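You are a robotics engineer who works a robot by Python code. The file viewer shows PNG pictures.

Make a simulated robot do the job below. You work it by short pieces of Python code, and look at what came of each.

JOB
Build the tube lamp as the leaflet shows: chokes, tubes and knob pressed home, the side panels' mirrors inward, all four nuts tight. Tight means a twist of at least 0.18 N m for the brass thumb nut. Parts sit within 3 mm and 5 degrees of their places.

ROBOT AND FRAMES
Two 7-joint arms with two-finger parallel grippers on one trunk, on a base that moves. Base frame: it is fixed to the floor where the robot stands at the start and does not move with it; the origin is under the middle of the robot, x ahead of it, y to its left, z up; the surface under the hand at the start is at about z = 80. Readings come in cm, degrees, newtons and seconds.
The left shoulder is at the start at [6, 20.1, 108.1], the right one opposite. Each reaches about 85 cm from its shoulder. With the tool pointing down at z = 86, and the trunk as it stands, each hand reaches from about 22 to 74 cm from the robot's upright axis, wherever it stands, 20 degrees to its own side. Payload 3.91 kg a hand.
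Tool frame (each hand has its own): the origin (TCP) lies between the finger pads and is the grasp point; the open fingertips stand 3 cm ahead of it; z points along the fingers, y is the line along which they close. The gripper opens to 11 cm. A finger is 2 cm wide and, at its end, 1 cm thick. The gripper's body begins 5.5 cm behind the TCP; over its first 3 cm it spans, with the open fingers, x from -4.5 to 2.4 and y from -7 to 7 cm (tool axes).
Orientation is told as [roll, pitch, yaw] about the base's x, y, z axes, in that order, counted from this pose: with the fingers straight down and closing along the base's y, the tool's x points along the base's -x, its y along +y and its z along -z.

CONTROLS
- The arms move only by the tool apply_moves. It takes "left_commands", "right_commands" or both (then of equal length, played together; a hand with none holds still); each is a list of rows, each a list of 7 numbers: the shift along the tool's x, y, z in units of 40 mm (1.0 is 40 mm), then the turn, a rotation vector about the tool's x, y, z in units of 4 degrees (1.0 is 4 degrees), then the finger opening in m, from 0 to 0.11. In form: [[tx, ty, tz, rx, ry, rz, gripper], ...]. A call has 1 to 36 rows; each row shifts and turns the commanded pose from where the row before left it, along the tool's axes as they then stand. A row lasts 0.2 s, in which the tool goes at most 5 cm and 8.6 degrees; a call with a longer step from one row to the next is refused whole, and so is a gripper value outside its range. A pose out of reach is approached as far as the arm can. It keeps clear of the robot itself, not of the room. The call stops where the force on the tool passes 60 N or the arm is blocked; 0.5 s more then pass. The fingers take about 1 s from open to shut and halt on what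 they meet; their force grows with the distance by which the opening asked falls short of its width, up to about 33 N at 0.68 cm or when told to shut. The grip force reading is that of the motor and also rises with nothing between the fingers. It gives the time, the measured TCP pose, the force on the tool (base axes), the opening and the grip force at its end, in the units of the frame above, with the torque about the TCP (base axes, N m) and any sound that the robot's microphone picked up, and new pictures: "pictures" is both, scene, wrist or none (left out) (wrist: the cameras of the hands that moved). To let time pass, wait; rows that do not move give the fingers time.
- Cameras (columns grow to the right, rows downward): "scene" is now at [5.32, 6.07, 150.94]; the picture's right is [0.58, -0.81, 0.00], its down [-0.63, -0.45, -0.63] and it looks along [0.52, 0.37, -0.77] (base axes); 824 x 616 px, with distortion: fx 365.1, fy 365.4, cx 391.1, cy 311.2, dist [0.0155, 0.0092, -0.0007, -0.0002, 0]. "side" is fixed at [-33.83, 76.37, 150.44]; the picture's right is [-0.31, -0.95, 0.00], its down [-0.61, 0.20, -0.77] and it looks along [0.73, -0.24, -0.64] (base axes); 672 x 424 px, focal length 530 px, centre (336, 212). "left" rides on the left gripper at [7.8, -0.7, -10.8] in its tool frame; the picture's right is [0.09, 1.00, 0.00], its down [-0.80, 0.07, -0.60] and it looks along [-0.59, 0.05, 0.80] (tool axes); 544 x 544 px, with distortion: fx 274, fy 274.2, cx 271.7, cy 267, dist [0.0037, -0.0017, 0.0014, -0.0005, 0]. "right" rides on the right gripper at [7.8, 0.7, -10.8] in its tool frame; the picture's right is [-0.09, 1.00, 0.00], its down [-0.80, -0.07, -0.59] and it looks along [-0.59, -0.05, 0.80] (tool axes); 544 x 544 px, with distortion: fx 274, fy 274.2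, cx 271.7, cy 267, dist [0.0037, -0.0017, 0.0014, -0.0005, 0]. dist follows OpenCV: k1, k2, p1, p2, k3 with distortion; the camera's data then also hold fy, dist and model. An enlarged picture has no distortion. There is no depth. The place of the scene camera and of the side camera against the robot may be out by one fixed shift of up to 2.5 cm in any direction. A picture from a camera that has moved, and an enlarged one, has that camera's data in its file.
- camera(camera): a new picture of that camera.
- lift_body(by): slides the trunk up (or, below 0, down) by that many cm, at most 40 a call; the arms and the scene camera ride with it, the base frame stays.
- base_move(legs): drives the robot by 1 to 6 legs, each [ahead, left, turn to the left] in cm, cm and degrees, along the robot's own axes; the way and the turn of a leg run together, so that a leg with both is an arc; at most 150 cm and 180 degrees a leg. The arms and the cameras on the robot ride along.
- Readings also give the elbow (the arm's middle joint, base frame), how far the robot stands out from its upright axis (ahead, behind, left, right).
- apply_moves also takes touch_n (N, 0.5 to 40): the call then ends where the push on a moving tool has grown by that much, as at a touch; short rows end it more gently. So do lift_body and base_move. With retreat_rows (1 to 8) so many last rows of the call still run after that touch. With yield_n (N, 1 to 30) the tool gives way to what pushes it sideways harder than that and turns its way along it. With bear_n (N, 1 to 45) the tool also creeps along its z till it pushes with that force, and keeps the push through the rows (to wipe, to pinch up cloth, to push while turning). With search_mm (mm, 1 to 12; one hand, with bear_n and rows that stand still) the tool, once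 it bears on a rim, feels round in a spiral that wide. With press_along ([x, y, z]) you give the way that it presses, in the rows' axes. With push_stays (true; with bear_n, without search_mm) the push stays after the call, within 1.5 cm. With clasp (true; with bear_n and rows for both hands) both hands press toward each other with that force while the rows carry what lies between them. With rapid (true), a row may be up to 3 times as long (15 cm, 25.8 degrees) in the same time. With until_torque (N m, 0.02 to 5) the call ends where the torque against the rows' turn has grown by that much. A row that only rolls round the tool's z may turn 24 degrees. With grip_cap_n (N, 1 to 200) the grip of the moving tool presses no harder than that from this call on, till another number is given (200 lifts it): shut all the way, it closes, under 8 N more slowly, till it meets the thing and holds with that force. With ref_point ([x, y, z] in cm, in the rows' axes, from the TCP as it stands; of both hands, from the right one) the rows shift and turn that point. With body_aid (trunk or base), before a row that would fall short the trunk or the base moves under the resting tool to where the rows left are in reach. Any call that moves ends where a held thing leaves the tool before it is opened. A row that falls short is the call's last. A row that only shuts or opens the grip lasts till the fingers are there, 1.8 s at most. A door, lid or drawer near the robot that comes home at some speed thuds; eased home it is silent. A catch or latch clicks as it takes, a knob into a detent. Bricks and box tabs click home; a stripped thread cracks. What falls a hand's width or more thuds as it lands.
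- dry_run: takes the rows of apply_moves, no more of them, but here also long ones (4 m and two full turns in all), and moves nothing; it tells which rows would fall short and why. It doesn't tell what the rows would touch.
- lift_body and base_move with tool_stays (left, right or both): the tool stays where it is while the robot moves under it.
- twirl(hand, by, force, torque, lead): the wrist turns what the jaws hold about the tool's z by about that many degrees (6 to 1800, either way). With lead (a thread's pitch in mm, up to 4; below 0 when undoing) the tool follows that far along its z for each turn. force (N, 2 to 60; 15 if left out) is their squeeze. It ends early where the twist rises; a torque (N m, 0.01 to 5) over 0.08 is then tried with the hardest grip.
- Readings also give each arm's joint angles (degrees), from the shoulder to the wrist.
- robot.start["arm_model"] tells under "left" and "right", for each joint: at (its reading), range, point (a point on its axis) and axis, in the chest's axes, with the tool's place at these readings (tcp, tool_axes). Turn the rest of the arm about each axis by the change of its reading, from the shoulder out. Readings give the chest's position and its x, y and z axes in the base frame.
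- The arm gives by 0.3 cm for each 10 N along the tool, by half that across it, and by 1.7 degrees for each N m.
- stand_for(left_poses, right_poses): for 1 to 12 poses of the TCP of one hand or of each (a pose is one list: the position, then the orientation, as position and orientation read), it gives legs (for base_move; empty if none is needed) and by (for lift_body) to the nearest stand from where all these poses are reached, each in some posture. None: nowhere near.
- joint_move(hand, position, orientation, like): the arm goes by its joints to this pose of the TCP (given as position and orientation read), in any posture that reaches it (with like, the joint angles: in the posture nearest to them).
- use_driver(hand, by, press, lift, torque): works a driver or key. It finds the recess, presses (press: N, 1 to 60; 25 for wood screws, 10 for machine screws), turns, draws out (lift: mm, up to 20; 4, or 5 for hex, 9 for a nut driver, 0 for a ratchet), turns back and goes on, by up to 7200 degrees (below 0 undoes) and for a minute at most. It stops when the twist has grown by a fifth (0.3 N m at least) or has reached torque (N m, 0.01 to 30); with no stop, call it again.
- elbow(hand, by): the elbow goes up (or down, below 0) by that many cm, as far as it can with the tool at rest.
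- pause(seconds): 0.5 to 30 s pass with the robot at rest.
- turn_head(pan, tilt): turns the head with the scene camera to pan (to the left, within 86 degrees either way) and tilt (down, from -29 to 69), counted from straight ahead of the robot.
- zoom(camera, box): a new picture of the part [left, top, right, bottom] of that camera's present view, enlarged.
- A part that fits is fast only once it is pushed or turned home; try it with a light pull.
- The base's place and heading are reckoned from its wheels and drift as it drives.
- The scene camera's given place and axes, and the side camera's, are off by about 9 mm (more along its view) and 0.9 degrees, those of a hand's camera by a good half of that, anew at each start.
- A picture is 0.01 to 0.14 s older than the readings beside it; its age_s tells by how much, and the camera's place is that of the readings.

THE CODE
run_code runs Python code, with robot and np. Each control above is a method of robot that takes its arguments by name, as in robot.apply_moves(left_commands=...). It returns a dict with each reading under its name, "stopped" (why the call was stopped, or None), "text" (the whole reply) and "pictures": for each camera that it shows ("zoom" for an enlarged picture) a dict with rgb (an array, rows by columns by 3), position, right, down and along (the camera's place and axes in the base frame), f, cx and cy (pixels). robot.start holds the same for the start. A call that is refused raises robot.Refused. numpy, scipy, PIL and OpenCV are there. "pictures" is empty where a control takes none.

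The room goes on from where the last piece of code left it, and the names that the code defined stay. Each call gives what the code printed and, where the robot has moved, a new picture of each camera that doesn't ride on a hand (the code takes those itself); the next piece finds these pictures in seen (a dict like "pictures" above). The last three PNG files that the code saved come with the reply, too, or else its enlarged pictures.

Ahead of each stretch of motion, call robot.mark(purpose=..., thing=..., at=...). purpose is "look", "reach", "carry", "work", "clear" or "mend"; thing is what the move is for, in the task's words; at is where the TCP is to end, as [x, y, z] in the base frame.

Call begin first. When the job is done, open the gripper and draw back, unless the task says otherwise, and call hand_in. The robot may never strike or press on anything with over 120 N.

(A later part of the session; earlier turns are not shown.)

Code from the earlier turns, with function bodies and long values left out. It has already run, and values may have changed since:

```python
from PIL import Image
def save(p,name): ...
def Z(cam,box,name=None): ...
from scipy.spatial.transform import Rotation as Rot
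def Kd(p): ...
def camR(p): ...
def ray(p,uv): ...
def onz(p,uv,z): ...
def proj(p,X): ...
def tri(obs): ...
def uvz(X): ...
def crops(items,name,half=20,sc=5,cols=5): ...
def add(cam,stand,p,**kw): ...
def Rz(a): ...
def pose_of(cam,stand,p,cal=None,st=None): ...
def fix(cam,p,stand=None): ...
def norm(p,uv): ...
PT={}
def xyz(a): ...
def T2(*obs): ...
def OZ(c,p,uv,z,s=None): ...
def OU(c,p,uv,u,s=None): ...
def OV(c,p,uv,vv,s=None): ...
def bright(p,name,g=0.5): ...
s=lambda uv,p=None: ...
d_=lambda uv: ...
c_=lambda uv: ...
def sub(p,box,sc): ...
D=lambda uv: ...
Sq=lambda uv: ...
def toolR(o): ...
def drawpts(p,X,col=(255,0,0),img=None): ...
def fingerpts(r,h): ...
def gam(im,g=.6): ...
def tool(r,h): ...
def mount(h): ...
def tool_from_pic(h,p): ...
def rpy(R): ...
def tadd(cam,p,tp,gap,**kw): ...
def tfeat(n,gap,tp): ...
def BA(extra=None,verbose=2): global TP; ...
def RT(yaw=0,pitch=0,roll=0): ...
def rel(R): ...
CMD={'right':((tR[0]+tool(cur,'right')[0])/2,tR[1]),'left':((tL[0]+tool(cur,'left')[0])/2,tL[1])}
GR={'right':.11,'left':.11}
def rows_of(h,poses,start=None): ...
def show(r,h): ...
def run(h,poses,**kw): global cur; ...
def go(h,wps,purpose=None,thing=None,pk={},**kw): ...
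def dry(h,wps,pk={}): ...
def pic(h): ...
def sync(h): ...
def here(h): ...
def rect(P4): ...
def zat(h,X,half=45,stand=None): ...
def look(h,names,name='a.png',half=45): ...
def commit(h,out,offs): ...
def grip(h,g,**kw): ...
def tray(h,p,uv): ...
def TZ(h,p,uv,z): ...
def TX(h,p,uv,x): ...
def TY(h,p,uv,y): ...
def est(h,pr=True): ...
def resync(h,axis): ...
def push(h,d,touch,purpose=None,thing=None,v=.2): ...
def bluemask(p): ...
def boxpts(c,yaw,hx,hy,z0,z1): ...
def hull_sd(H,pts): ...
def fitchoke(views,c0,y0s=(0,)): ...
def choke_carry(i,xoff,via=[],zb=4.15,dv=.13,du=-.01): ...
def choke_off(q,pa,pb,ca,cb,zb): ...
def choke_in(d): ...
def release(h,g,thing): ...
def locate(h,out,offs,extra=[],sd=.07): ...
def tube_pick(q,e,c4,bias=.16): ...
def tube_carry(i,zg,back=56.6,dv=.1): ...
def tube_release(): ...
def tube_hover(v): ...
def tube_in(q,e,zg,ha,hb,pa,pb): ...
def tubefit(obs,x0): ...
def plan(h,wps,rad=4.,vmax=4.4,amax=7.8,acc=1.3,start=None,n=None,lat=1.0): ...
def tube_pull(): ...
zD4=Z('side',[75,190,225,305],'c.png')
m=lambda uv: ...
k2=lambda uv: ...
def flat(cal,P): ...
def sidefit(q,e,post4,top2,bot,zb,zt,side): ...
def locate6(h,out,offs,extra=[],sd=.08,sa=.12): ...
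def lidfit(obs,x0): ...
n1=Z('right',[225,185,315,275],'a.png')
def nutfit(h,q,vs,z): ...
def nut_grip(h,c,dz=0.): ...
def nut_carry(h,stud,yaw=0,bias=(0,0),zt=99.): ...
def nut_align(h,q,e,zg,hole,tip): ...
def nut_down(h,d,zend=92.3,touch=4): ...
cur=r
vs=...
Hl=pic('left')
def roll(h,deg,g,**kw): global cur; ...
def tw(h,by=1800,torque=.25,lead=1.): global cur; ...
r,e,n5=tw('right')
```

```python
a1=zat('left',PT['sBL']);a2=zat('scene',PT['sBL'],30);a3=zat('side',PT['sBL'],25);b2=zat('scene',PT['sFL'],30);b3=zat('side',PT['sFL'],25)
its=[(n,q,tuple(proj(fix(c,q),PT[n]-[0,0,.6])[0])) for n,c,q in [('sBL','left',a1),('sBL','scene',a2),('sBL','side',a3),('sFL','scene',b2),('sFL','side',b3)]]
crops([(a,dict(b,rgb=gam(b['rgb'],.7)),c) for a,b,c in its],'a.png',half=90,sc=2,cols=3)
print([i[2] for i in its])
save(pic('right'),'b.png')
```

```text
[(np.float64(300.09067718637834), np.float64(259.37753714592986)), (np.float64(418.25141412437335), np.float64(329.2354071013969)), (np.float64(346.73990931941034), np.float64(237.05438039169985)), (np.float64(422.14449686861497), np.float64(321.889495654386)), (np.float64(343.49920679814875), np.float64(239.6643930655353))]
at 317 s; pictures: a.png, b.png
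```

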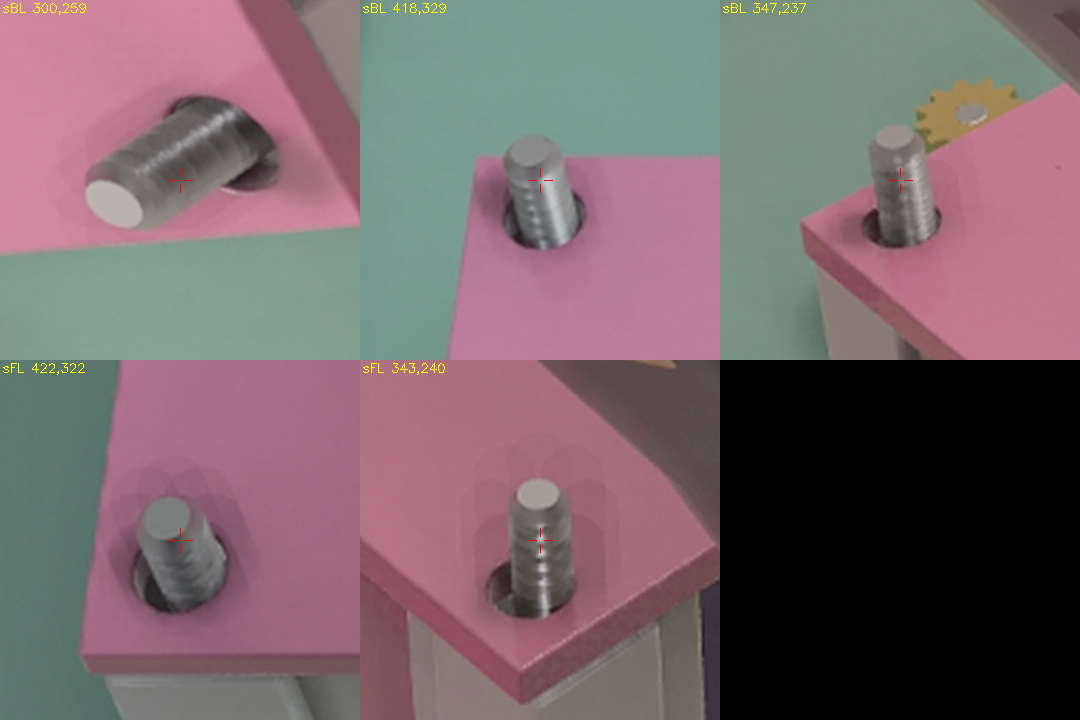

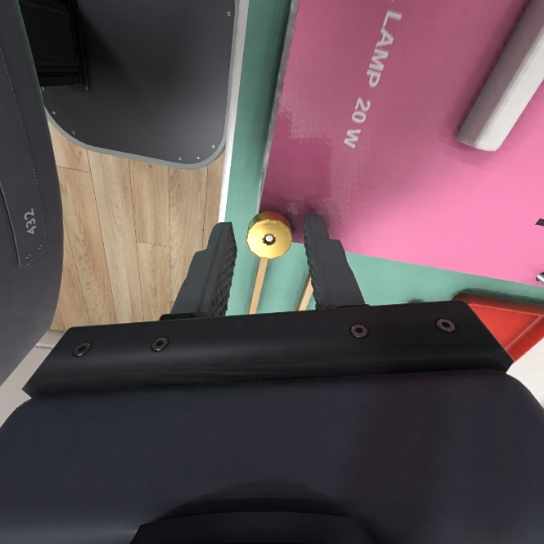

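```python
def cp(i,c): return (its[i][2][0]+(c[0]-180)/2,its[i][2][1]+(c[1]-180)/2)
cams=['left','scene','side','scene','side']
def reltri(n,tips,pts):
    ob=[]
    for i in pts:
        q=fix(cams[i],its[i][1]);off=np.array(cp(i,tips[i]))-proj(q,PT[n])[0];ob.append((q,tuple(np.array(cp(i,pts[i]))-off)))
    X,e=tri(ob);return uvz(X-PT[n]),e
tb={0:(114,203),1:(172,151),2:(175,137)};tf={3:(166,157),4:(178,134)}
print('BL corner',reltri('sBL',tb,{0:(362,226),1:(117,157),2:(81,224)}),'hole',reltri('sBL',tb,{0:(222,145),1:(184,215),2:(182,224)}))
print('FL corner',reltri('sFL',tf,{3:(80,294),4:(163,307)}),'bottom',reltri('sFL',tf,{3:(90,314),4:(163,345)}),'hole',reltri('sFL',tf,{3:(181,210),4:(171,229)}))
# nut height from the grasp picture: vertical edges
for a,b in [((195,226),(200,172)),((270,220),(274,165))]:
    T_=TZ('right',n1,a,2.0+.03);print(T_,TX('right',n1,b,T_[0]+.02))
vs=[(261,215),(322,227),(368,263),(383,315),(368,365),(328,400),(275,414),(221,405),(177,374),(154,327),(163,275),(201,233)]
for z in (2.1,2.2,2.3): c=nutfit('right',n5,vs,z)
print('tip',[TZ('right',n5,(268,311),z) for z in (2.3,2.4,2.5)])
```

```text
BL corner (array([ 0.82,  0.84, -1.19]), [0.03, 0.01, 0.03]) hole (array([ 0.05,  0.07, -1.18]), [0.01, 0.02, 0.02])
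FL corner (array([-0.76,  0.87, -1.15]), [0.01, 0.01]) bottom (array([-0.74,  0.89, -1.67]), [0.01, 0.01]) hole (array([ 0.05,  0.11, -1.25]), [0.0, 0.0])
[ 1.28 -0.49  2.03] [ 1.3  -0.48  3.07]
[1.27 0.17 2.03] [1.29 0.21 3.09]
nut [0.13 0.04 1.28] vertex angle 2.2 rms 0.005
nut [0.07 0.03 1.29] vertex angle 2.2 rms 0.005
nut [0.01 0.02 1.3 ] vertex angle 2.2 rms 0.005
tip [array([0.13, 0.03, 2.3 ]), array([0.07, 0.02, 2.4 ]), array([0.01, 0.02, 2.5 ])]
at 317 s; pictures: none, as the robot has not moved
```

```python
Pp,Rp=tool_from_pic('right',n5)
tipw=Pp+Rp@TZ('right',n5,(268,311),e[2]-90.18);print(uvz(tipw))
tw_=uvz(tipw)
print('lid right edge',[OV('right',n5,uv,tw_[1]-.665)-tw_ for uv in [(385,331),(438,340)]])
print('lid front edge',[OZ('right',n5,uv,tw_[2]-1.19)-tw_ for uv in [(216,185),(250,0)]])
zt=e[2]-90.18
for a,b in [((261,215),(260,178)),((322,227),(318,189)),((201,233),(203,194))]:
    T_=TZ('right',n5,a,zt-.2);print(T_,TX('right',n5,b,T_[0]))
n6=Z('right',[240,195,300,255]);Image.fromarray(gam(n6['rgb'],.6)).save('a.png')
a4=zat('side',PT['nut4'],20);save(a4,'b.png')
a5=Z('scene',[385,365,445,412],'c.png')
```

```text
[48.09 27.46 90.22]
lid right edge [array([ 1.63, -0.66, -1.2 ]), array([ 2.32, -0.66, -1.2 ])]
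lid front edge [array([-0.79,  0.87, -1.19]), array([-0.79,  3.05, -1.19])]
[1.35 0.08 2.22] [1.35 0.06 3.15]
[1.15 0.72 2.22] [1.15 0.7  3.17]
[ 1.2  -0.59  2.22] [ 1.2  -0.61  3.19]
at 317 s; pictures: a.png, b.png, c.png
```

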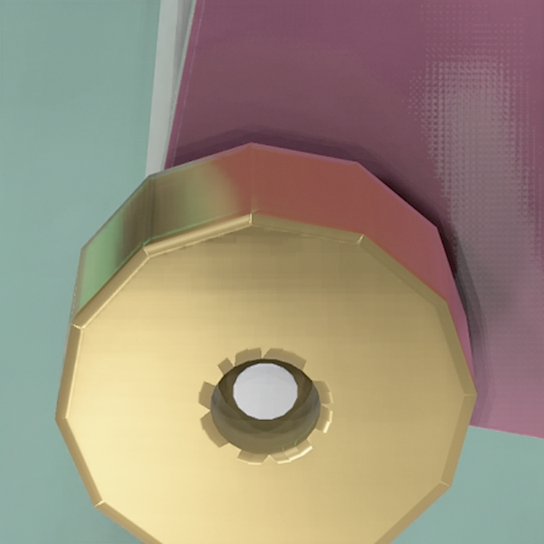

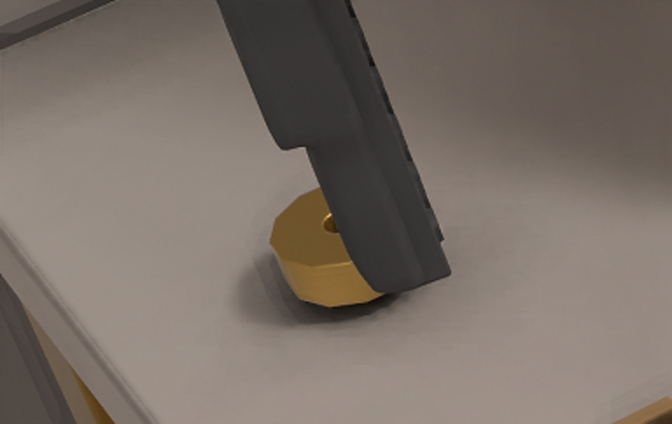

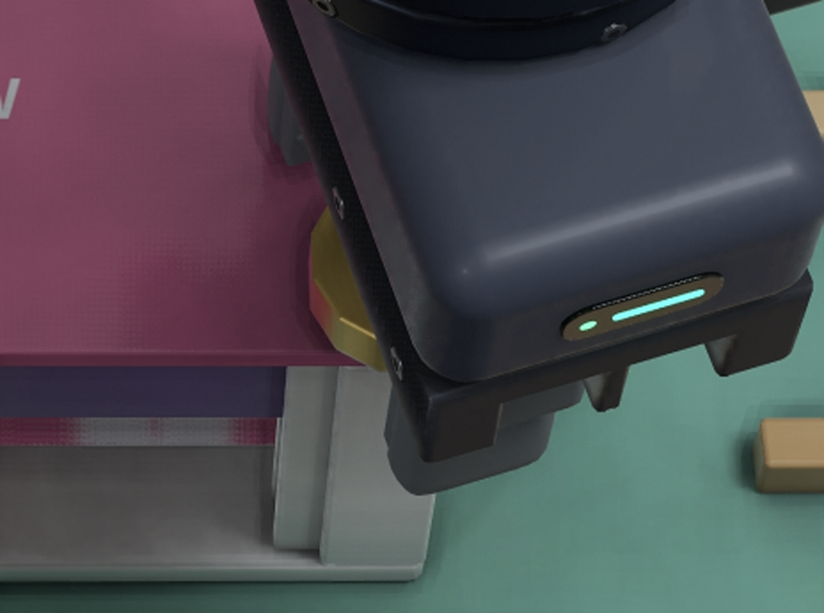

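```python
Xm=OZ('scene',seen['scene'],(237,270),80.15);print(Xm)
ms=[zat('left',xyz(Xm)),zat('scene',xyz(Xm),30),zat('side',xyz(Xm),25)]
its=[(c,q,tuple(proj(fix(c,q),xyz(Xm))[0])) for c,q in zip(['left','scene','side'],ms)]
ns=[zat('left',PT['nut4']),zat('scene',PT['nut4'],30),zat('left',PT['nut1'])]
its+=[(c,q,tuple(proj(fix(c,q),PT[n])[0])) for c,q,n in zip(['left','scene','left'],ns,['nut4','nut4','nut1'])]
crops([(a,dict(b,rgb=gam(b['rgb'],.6)),c) for a,b,c in its],'a.png',half=90,sc=2,cols=3)
save(sub(dict(a4,rgb=gam(a4['rgb'],.5)),[230,170,460,340],4),'b.png')
```

```text
[84.05 70.84 80.15]
Traceback (most recent call last):
  File "code121", line 5, in <module>
    its+=[(c,q,tuple(proj(fix(c,q),PT[n])[0])) for c,q,n in zip(['left','scene','left'],ns,['nut4','nut4','nut1'])]
                          ~~~^^^^^
  File "code15", line 20, in fix
    o,R=pose_of(cam,REF if stand is None else stand,p); q=dict(p); q.update(position=o,right=R[:,0],down=R[:,1],along=R[:,2]); return q
        ~~~~~~~^^^^^^^^^^^^^^^^^^^^^^^^^^^^^^^^^^^^^^^
  File "code15", line 13, in pose_of
    R=camR(p); o=np.array(p['position'],float); e=cal[cam]
  File "code6", line 11, in camR
    M=np.array([p['right'],p['down'],p['along']],float).T
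                ~^^^^^^^^^
TypeError: 'NoneType' object is not subscriptable
at 317 s; pictures: 592_zoom.png, 594_zoom.png, 596_zoom.png
```

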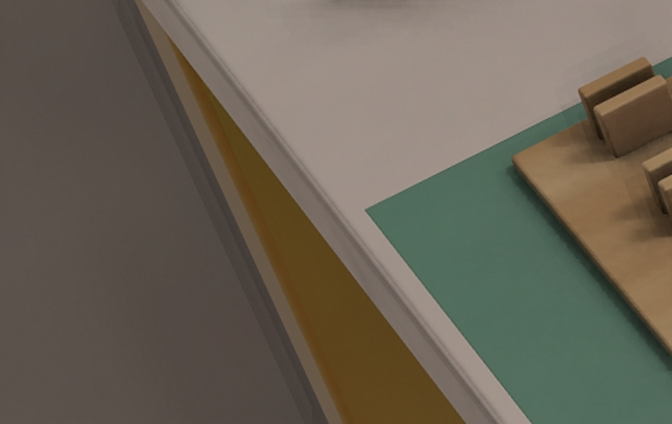

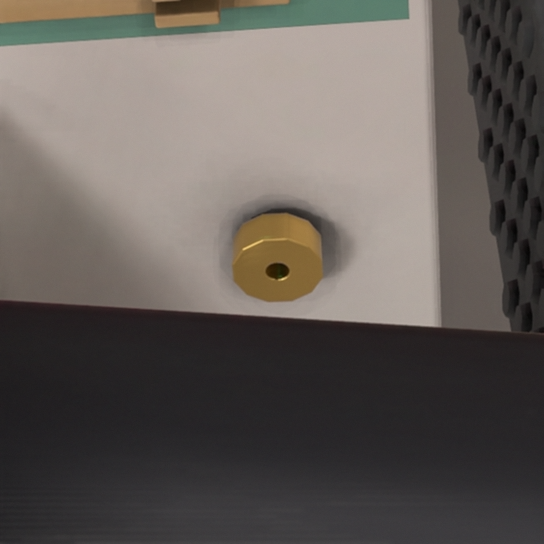

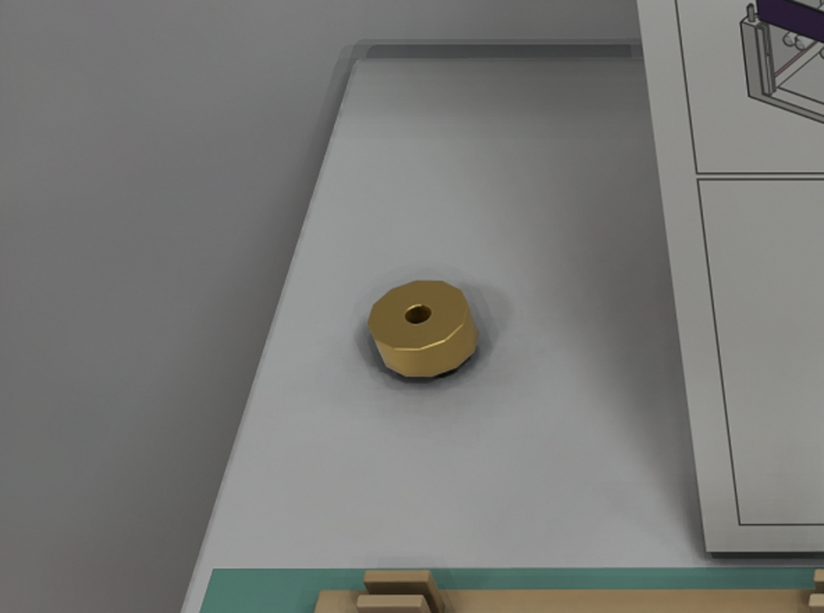

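```python
print('mat',T2(('side',1,ms[2],(366,210)),('left',1,ns[0],(409,19)),('scene',1,ns[1],(213,569))))
X,e_=T2(('left',1,ns[0],(277.5,270)),('scene',1,ns[1],(417.5,314)),('side',1,zD4,(94.5,164.5)));print('hole',X,e_)
for c,q,a,b in [('left',ns[0],(263,239),(266,213)),('left',ns[0],(287,238),(288,212)),('scene',ns[1],(425,349),(431,377))]:
    T_=OZ(c,q,a,X[2]);print(T_,OU(c,q,b,T_[0]))
save(sub(dict(ns[1],rgb=gam(ns[1]['rgb'],.5)),[350,265,500,400],5),'a.png')
save(sub(dict(a4,rgb=gam(a4['rgb'],.5)),[230,170,460,340],4),'b.png')
```

```text
mat (array([83.92, 70.35, 80.02]), [0.01, 0.01, 0.01])
hole [91.45 66.36 81.41] [0.04, 0.02, 0.06]
[90.14 66.06 81.41] [90.14 66.15 80.41]
[90.16 66.72 81.41] [90.16 66.76 80.4 ]
[90.17 65.89 81.41] [90.17 66.03 80.39]
at 317 s; pictures: a.png, b.png
```

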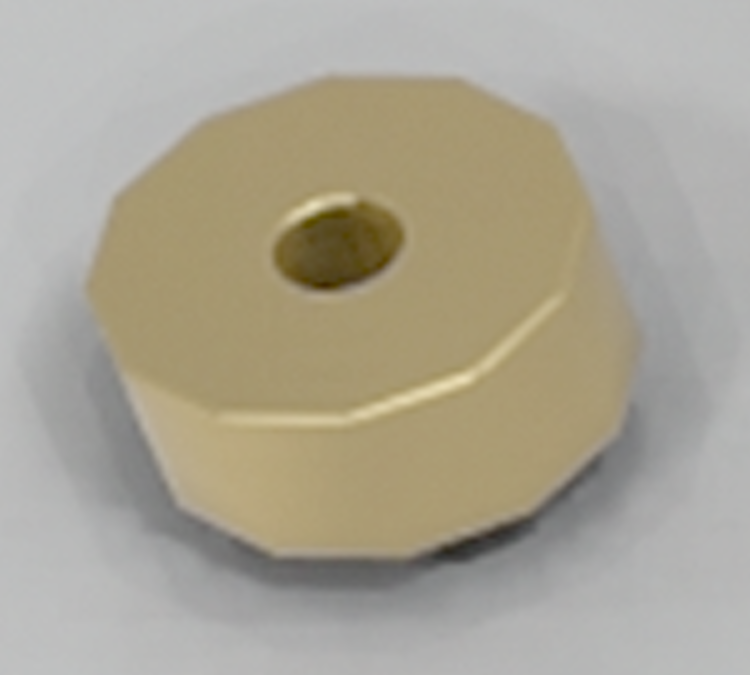

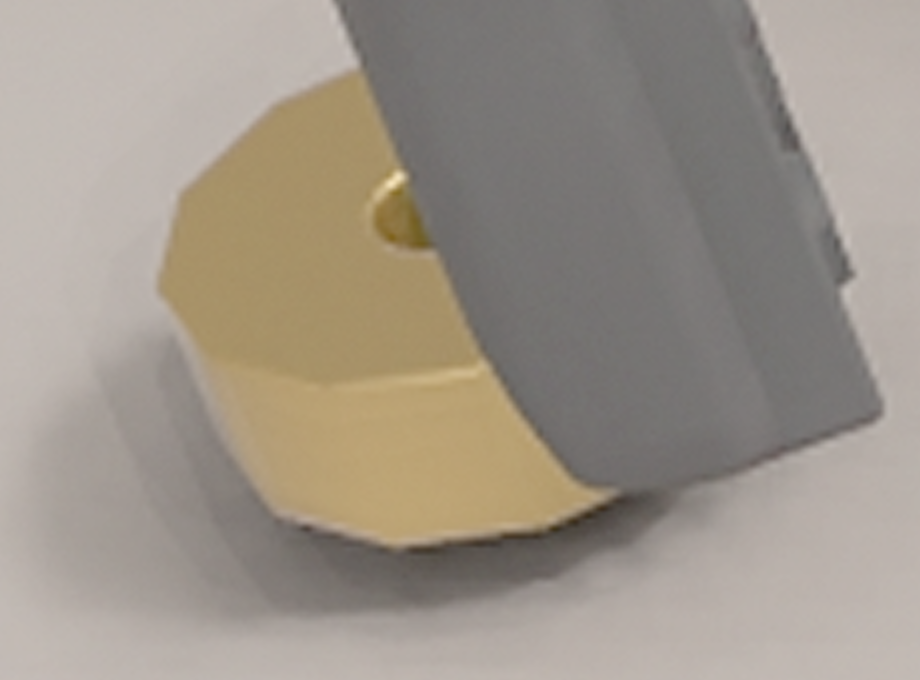

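```python
def resync_all(h,bias):
    e,R=est(h,False);y=rel(R)[2]
    CMD[h]=(xyz(e-np.array(bias)),R);GR[h]=cur[h+'_finger_gap']/100
resync_all('right',(.2,-.06,0))
def nut_reach(h,t,yaw,zt=97.):
    p0=here(h);y0=rel(CMD[h][1])[2]
    r=go(h,[((p0[0],p0[1],zt),),((t[0],t[1],zt),RT(yaw),.04),((t[0],t[1],83.52),)],'reach','brass thumb nut',pk=dict(rad=[2,4]))
    e,_=est(h);q=Z(h,[225,185,315,275],'a.png');return e,q
e,n1=nut_reach('right',(67.64-.15,15.61+.1),15)
```

```text
r t 321.6 uvz [67.61 15.4  83.47] rpy [ 0.2  0.  14.7] err [ 0.12 -0.31 -0.05] F [ 0.5  0.4 -0.1] M [-0.02  0.01  0.02] gap 4.02 gf 0.1 q [-14.5, 55.4, -17.9, 89.2, -8.2, 38.3, -4.2]
   >> None ["right joints allow a turn about the tool's z of: [220.0, -200.0]"]
  cam [67.68 15.38 83.42] [ 0.27 -0.05 14.64] read [67.61 15.4  83.47] est-cmd [ 0.15 -0.32 -0.07]
at 322 s; pictures: scene, side, a.png
```

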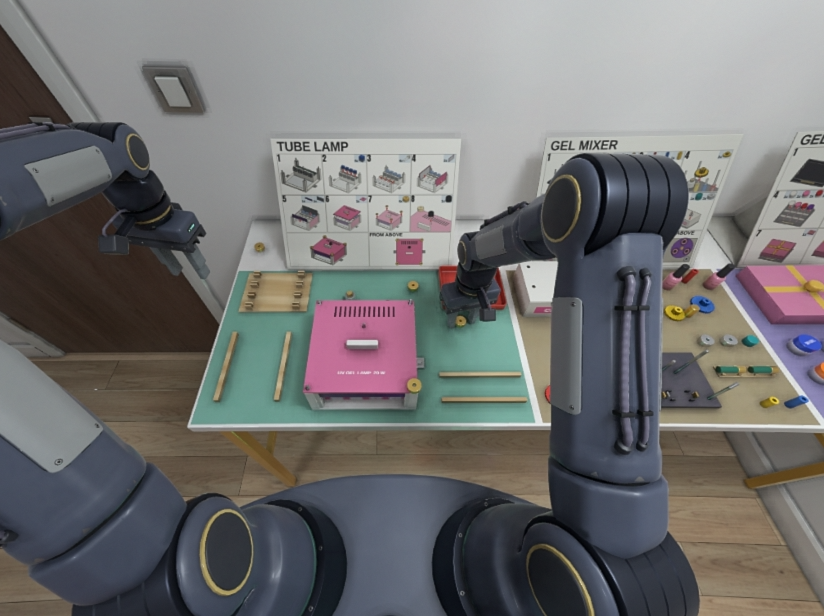

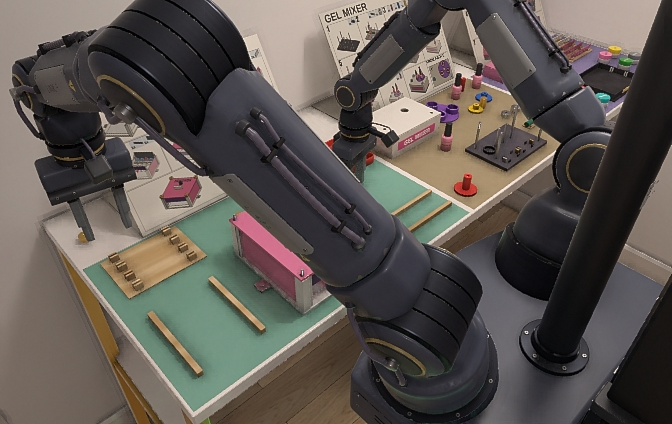

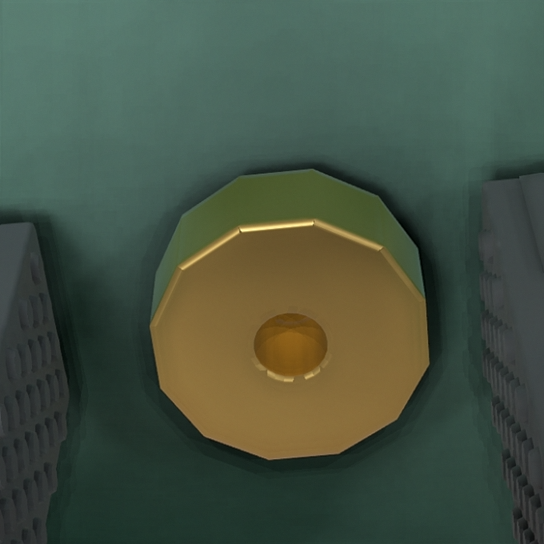

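```python
c=TZ('right',n1,(290,346),e[2]-81.42+.04);print(c)
eg=nut_grip('right',c)
e,n3=nut_carry('right','sFL',130,(-.25,.15))
```

```text
[-0.04  0.22  2.07]
r t 322.4 uvz [67.59 15.66 83.52] rpy [ 0.2  0.  15.2] err [ 0.12 -0.27  0.  ] F [-0.3 -0.7 -0.5] M [ 0.01 -0.04  0.01] gap 2.41 gf 32.9 q [-14.7, 55.5, -17.8, 89.1, -8.4, 38.5, -4.2]
   >> None ["right joints allow a turn about the tool's z of: [220.0, -200.0]"]
  cam [67.67 15.53 83.44] [ 0.19  0.1  15.27] read [67.59 15.66 83.52] est-cmd [ 0.16 -0.34 -0.04]
r t 327.6 uvz [48.03 46.42 96.97] rpy [ -0.2  -0.4 129.7] err [ 0.18 -0.1   0.07] F [ 0.4 -0.3 -0.5] M [ 0.01  0.02 -0.01] gap 2.41 gf 33.4 q [-43.8, 50.1, 13.7, 93.7, -26.4, 56.6, -56.9]
   >> None ["right joints allow a turn about the tool's z of: [280.0, -140.0]"]
  cam [48.14 46.31 97.07] [ -0.2   -0.27 129.6 ] read [48.03 46.42 96.97] est-cmd [ 0.23 -0.16  0.12]
at 328 s; pictures: scene, side, b.png
```

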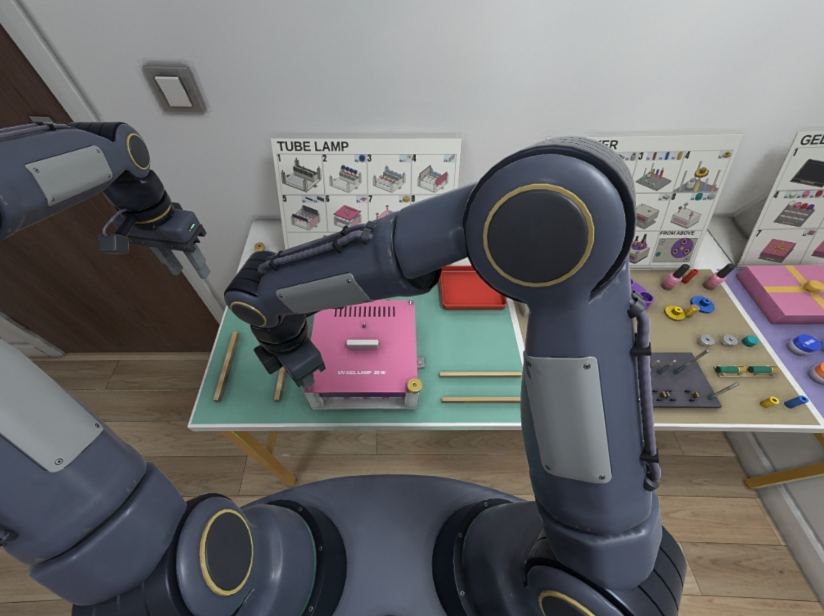

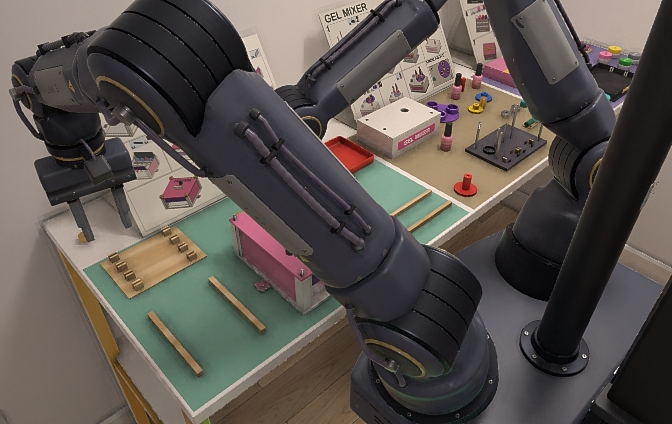

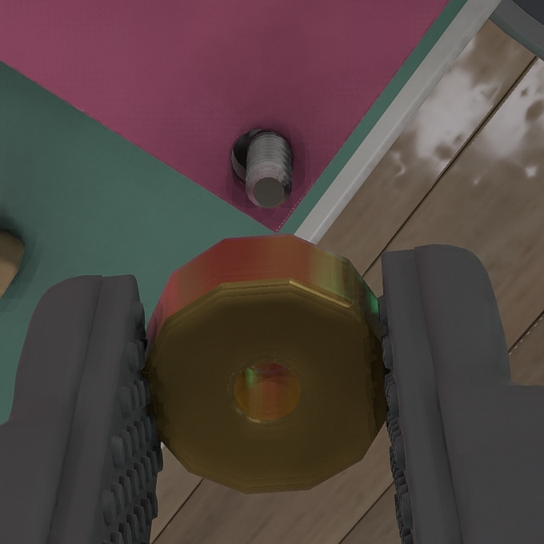

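```python
def level(h):
    Rm=est(h,False)[1];z=Rm[:,2];ax=np.cross(z,[0,0,-1.]);return Rot.from_rotvec(ax).as_matrix()@CMD[h][1]
def nut_align(h,q,e,zg,hole,tip):
    N=TZ(h,q,hole,zg-81.42+.04);S=TZ(h,q,tip,e[2]-90.18);Rm=est(h,False)[1]
    Sw=Rm@S;Rl=Rot.from_rotvec(np.cross(Rm[:,2],[0,0,-1.])).as_matrix()@Rm;Nw=Rl@N;d=uvz(Sw-Nw);d[2]=0
    print('nut',N,'stud',S,'d',d);return d,N
def nut_down(h,d,zend=92.3,touch=4):
    p0=here(h)
    r=go(h,[(p0+d+[0,0,-1.5],level(h)),((p0[0]+d[0],p0[1]+d[1],zend),)],'carry','brass thumb nut',pk=dict(rad=.5,vmax=.5,acc=.3),touch_n=touch)
    if r['stopped']: resync(h,[0,0,1])
    e,_=est(h);q=Z(h,[225,185,315,275],'a.png');return e,q
d,N=nut_align('right',n3,e,eg[2],(266,391),(268,192))
e,n4=nut_down('right',d)
```

```text
nut [-0.01 -0.    2.1 ] stud [0.07 0.   6.84] d [ 0.05 -0.03  0.  ]
r t 330.3 uvz [48.13 46.5  92.83] rpy [  0.4   0.  130.2] err [0.22 0.   0.53] F [-3.3  0.6 -0.6] M [-0.01  0.04  0.  ] gap 2.32 gf 32.9 q [-43.6, 54.7, 12.2, 94.8, -28.6, 51.6, -56.0]
   >> stopped in row 11 (right hand): the force on the tool changed by as much as was asked; the commanded pose now lies on the row's line, as far along as the tool got ["right joints allow a turn about the tool's z of: [290.0, -140.0]", "stopped in row 11 (right hand): the force on the tool changed by as much as was asked; the commanded pose now lies on the row's line, as far along as the tool got"]
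  cam [48.23 46.39 92.82] [  0.3   -0.   130.17] read [48.13 46.5  92.83] est-cmd [ 0.27 -0.05  0.  ]
at 330 s; pictures: scene, side, a.png
```

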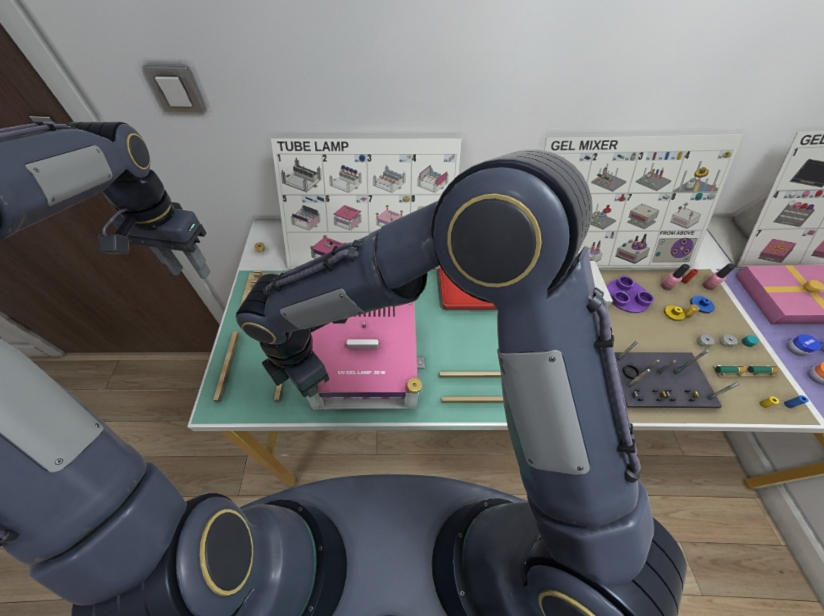

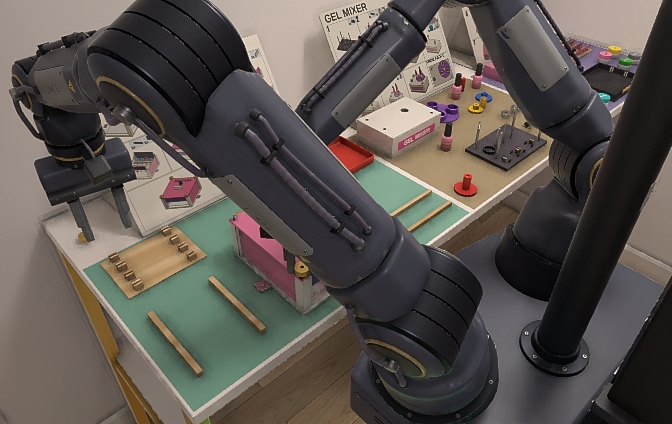

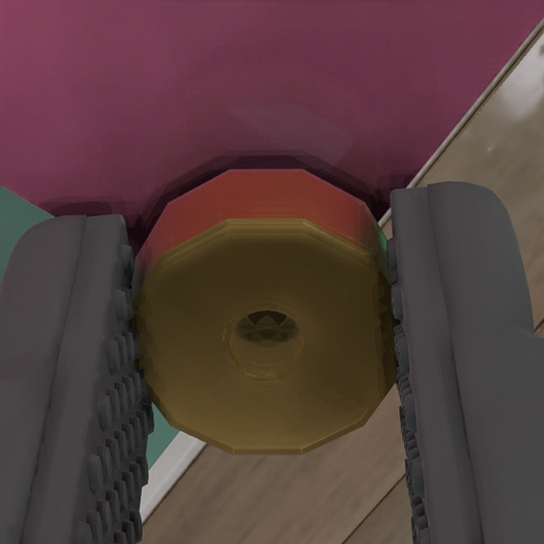

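```python
r,e,n5=tw('right')
if not r['stopped']: r,e,n5=tw('right')
n6=Z('right',[240,195,300,255]);Image.fromarray(gam(n6['rgb'],.6)).save('b.png')
```

```text
r t 391.5 uvz [48.21 46.46 92.72] rpy [  -0.4   -0.3 -140.4] err [ 0.3  -0.04 -0.1 ] F [0.5 0.1 0.1] M [-0.04 -0.03 -0.01] gap 3.75 gf 0.0 q [-81.8, 64.8, -44.1, 94.9, 35.1, 53.5, 166.5]
   >> None ['left_mean force: [0.24, -0.09, -0.08]', 'right_mean force: [0.37, 0.1, -0.5]', 'fingers rolled: 1170.0', 'strokes: 7']
  cam [48.12 46.33 92.81] [  -0.47   -0.44 -140.49] read [48.21 46.46 92.72] est-cmd [ 0.26 -0.1  -0.06]
r t 425.2 uvz [48.17 46.47 92.73] rpy [ -0.4   0.  -26.8] err [ 0.26 -0.03 -0.09] F [-0.3  0.  -0.2] M [-0.02 -0.    0.02] gap 3.8 gf 0.1 q [-64.6, 55.8, -17.3, 94.8, 2.8, 47.3, 77.2]
   >> the twist at the wrist rose to the torque asked for ['left_mean force: [0.07, 0.11, -0.07]', 'right_mean force: [0.02, -0.21, -0.18]', 'fingers rolled: 292.0', 'strokes: 4', 'stopped: the twist at the wrist rose to the torque asked for']
  cam [48.13 46.42 92.76] [ -0.37  -0.05 -26.72] read [48.17 46.47 92.73] est-cmd [ 0.24 -0.05 -0.08]
at 425 s; pictures: scene, side, a.png, b.png
```

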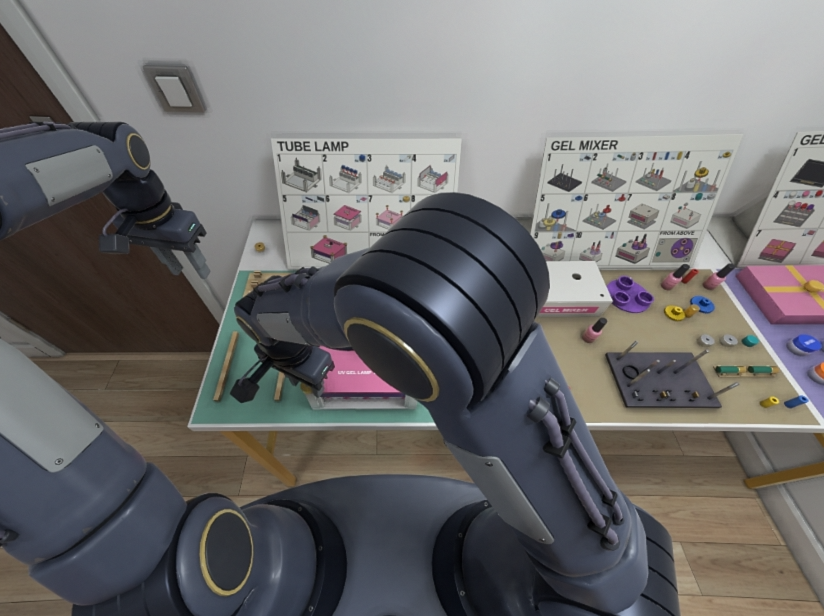

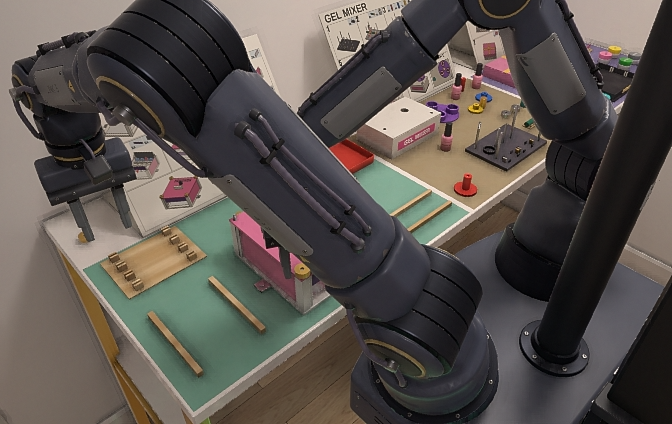

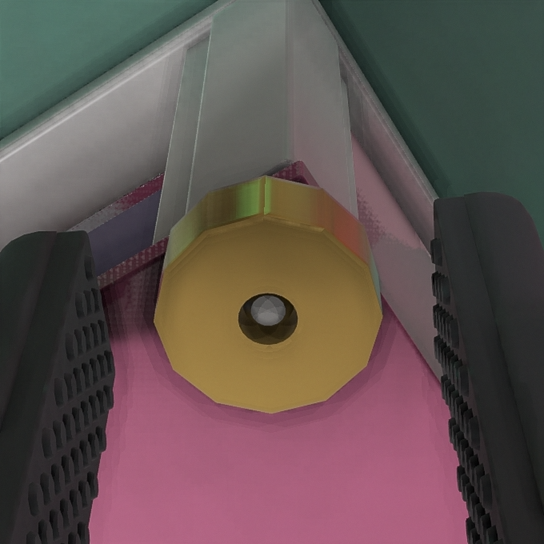

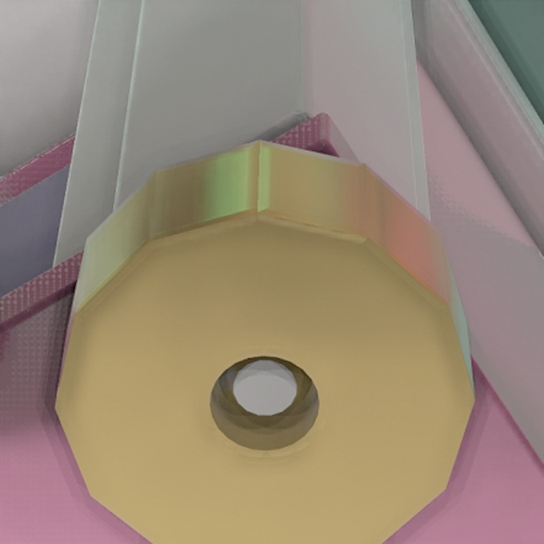

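```python
resync_all('right',(.22,-.08,0))
CMD['right']=(CMD['right'][0],CMD['right'][1])
e,n1=nut_reach('right',(78.07-.15,26.03+.2),15,zt=97.5)
```

```text
r t 429.4 uvz [78.08 26.29 83.53] rpy [-0.2  0.1 15. ] err [0.16 0.06 0.01] F [0.2 0.  0. ] M [ 0.03 -0.01  0.01] gap 3.99 gf 0.0 q [-16.8, 74.0, -10.7, 52.2, -10.9, 59.3, 4.5]
   >> None ["right joints allow a turn about the tool's z of: [190.0, -190.0]"]
  cam [78.09 26.38 83.37] [-0.24  0.14 14.97] read [78.08 26.29 83.53] est-cmd [ 0.16  0.11 -0.07]
at 429 s; pictures: scene, side, a.png
```

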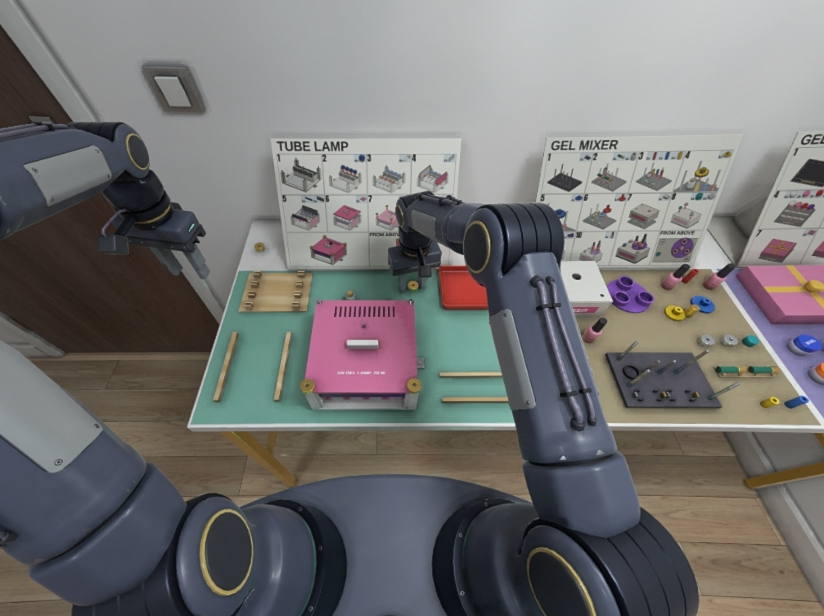

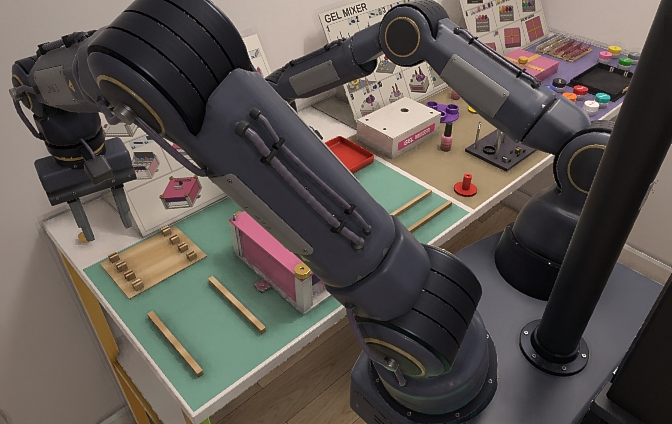

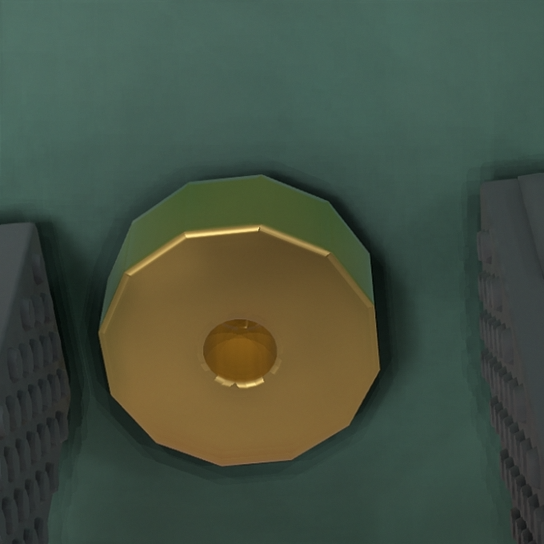

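```python
c=TZ('right',n1,(240,352),e[2]-81.42+.04);print(c)
eg=nut_grip('right',c)
e,n3=nut_carry('right','sBR',100,(-.15,-.05))
```

```text
[-0.06 -0.24  2.07]
r t 430.1 uvz [78.12 26.02 83.43] rpy [ 0.2  0.1 14.9] err [ 0.08  0.   -0.09] F [0.7 0.1 0.5] M [-0.01  0.02 -0.01] gap 2.4 gf 32.6 q [-16.3, 74.0, -10.4, 51.9, -10.7, 59.4, 4.0]
   >> None ["right joints allow a turn about the tool's z of: [190.0, -190.0]"]
  cam [78.11 25.98 83.41] [ 0.22  0.13 14.84] read [78.12 26.02 83.43] est-cmd [ 0.08 -0.02 -0.1 ]
r t 434.4 uvz [67.14 27.43 96.84] rpy [ -0.1  -0.2 100. ] err [ 0.24  0.06 -0.06] F [ 0.3  0.5 -0.3] M [0.01 0.03 0.02] gap 2.39 gf 33.3 q [-17.2, 46.8, 6.6, 82.5, -26.7, 61.3, -62.8]
   >> None ["right joints allow a turn about the tool's z of: [290.0, -120.0]"]
  cam [67.18 27.36 96.83] [ -0.18  -0.2  100.08] read [67.14 27.43 96.84] est-cmd [ 0.26  0.03 -0.06]
at 434 s; pictures: scene, side, b.png
```

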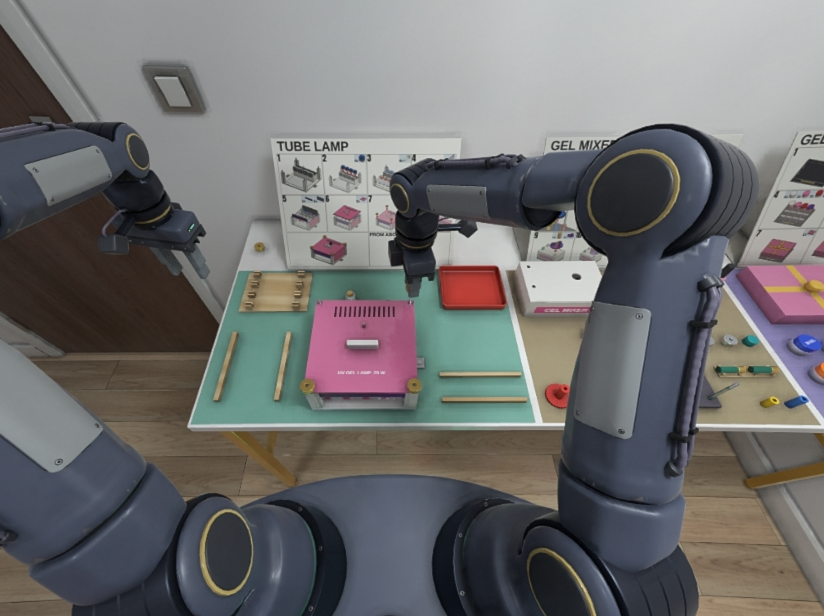

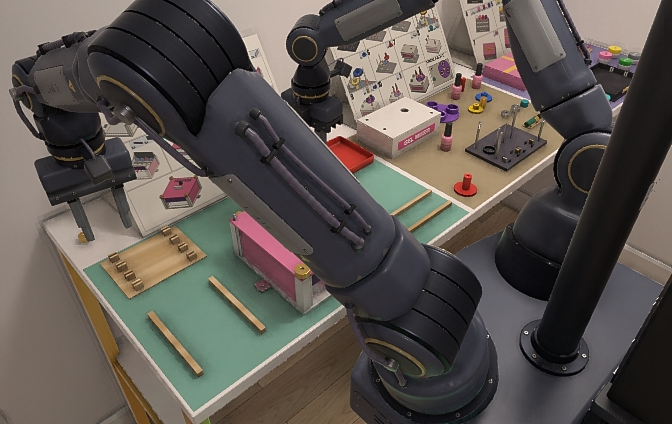

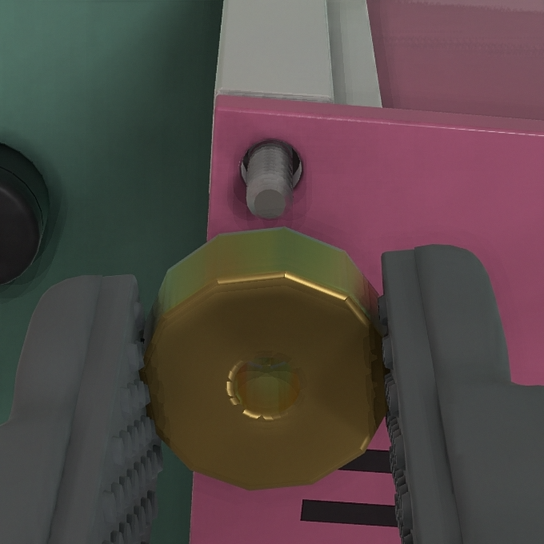

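```python
d,N=nut_align('right',n3,e,eg[2],(265,387),(268,203))
e,n4=nut_down('right',d)
if e[2]-(eg[2]-81.42)<91.0:
    r,e,n5=tw('right')
    if not r['stopped']: r,e,n5=tw('right')
    n6=Z('right',[240,195,300,255]);Image.fromarray(gam(n6['rgb'],.6)).save('b.png')
```

```text
nut [ 0.07 -0.    2.04] stud [ 0.   -0.    6.66] d [0.   0.09 0.  ]
r t 437.0 uvz [67.07 27.5  92.76] rpy [  0.2   0.4 100.1] err [0.17 0.04 0.46] F [-0.2  1.1 -0.8] M [0.01 0.05 0.  ] gap 2.32 gf 32.6 q [-16.6, 50.6, 5.4, 83.9, -28.3, 56.4, -61.6]
   >> stopped in row 11 (right hand): the force on the tool changed by as much as was asked; the commanded pose now lies on the row's line, as far along as the tool got ["right joints allow a turn about the tool's z of: [290.0, -130.0]", "stopped in row 11 (right hand): the force on the tool changed by as much as was asked; the commanded pose now lies on the row's line, as far along as the tool got"]
  cam [67.13 27.39 92.9 ] [  0.11   0.26 100.04] read [67.07 27.5  92.76] est-cmd [ 0.2  -0.02  0.  ]
r t 497.9 uvz [67.08 27.48 92.54] rpy [  -0.5   -0.3 -170. ] err [ 0.18  0.02 -0.29] F [0.2 1.3 0.1] M [-0.02 -0.02  0.01] gap 3.76 gf 0.2 q [-49.6, 63.2, -51.5, 83.7, 31.3, 57.3, 167.6]
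   >> None ['left_mean force: [-0.05, 0.01, -0.12]', 'right_mean force: [0.09, 0.08, -0.43]', 'fingers rolled: 1170.0', 'strokes: 7']
  cam [67.12 27.37 92.67] [  -0.59   -0.45 -170.19] read [67.08 27.48 92.54] est-cmd [ 0.2  -0.04 -0.23]
r t 531.3 uvz [67.12 27.39 92.5 ] rpy [ -0.3   0.4 -68.2] err [ 0.21 -0.07 -0.33] F [-0.5  0.5  0.1] M [-0.   -0.01  0.  ] gap 3.71 gf 0.1 q [-37.1, 54.3, -28.0, 83.8, 5.0, 52.2, 83.6]
   >> the twist at the wrist rose to the torque asked for ['left_mean force: [0.01, -0.01, -0.06]', 'right_mean force: [0.1, 0.04, -0.07]', 'fingers rolled: 299.0', 'strokes: 4', 'stopped: the twist at the wrist rose to the torque asked for']
  cam [67.15 27.38 92.55] [ -0.21   0.49 -68.32] read [67.12 27.39 92.5 ] est-cmd [ 0.23 -0.08 -0.31]
at 531 s; pictures: scene, side, a.png, b.png
```

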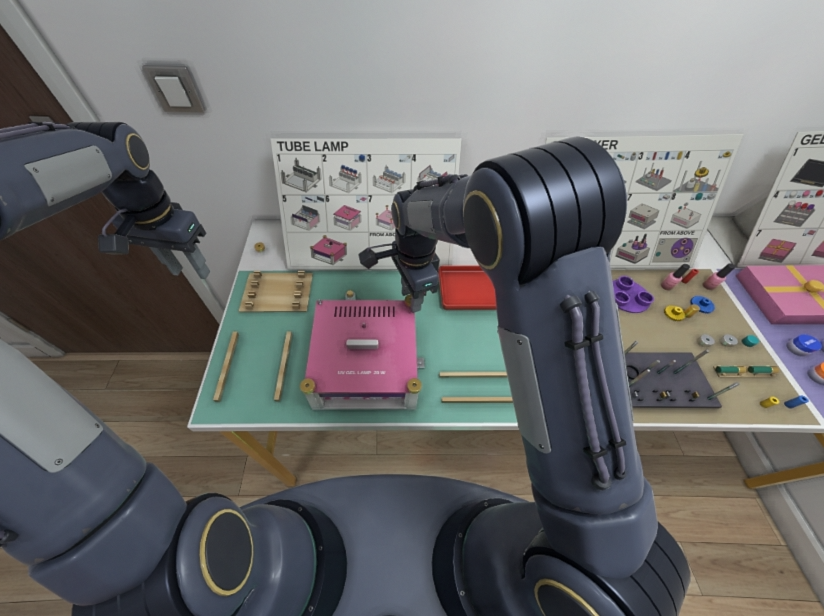

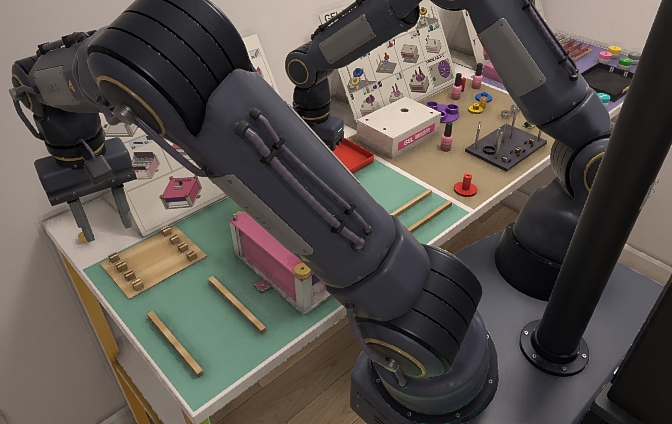

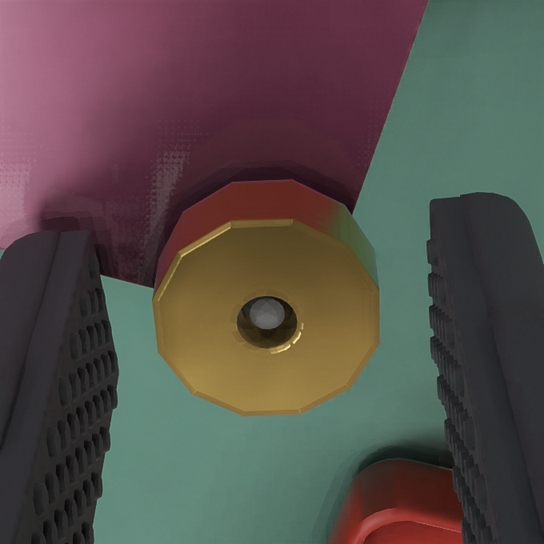

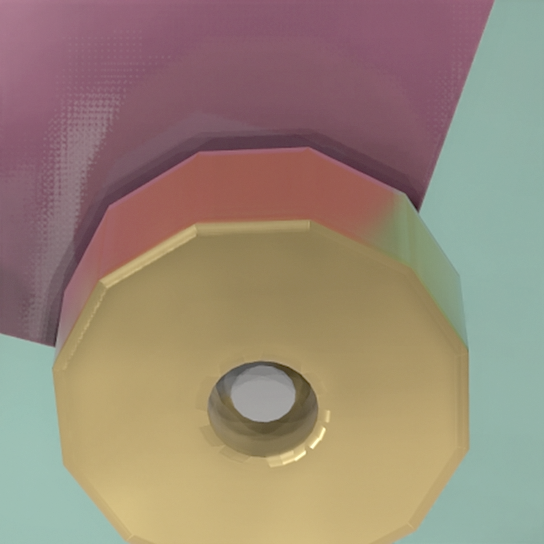

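```python
import inspect
s=robot.camera(camera='scene')['pictures']['scene']; d=robot.camera(camera='side')['pictures']['side']
from PIL import Image
Image.fromarray(s['rgb']).resize((1236,924)).save('a.png'); Image.fromarray(d['rgb']).resize((1344,848)).save('b.png')
```

```text
at 531 s; pictures: a.png, b.png
```

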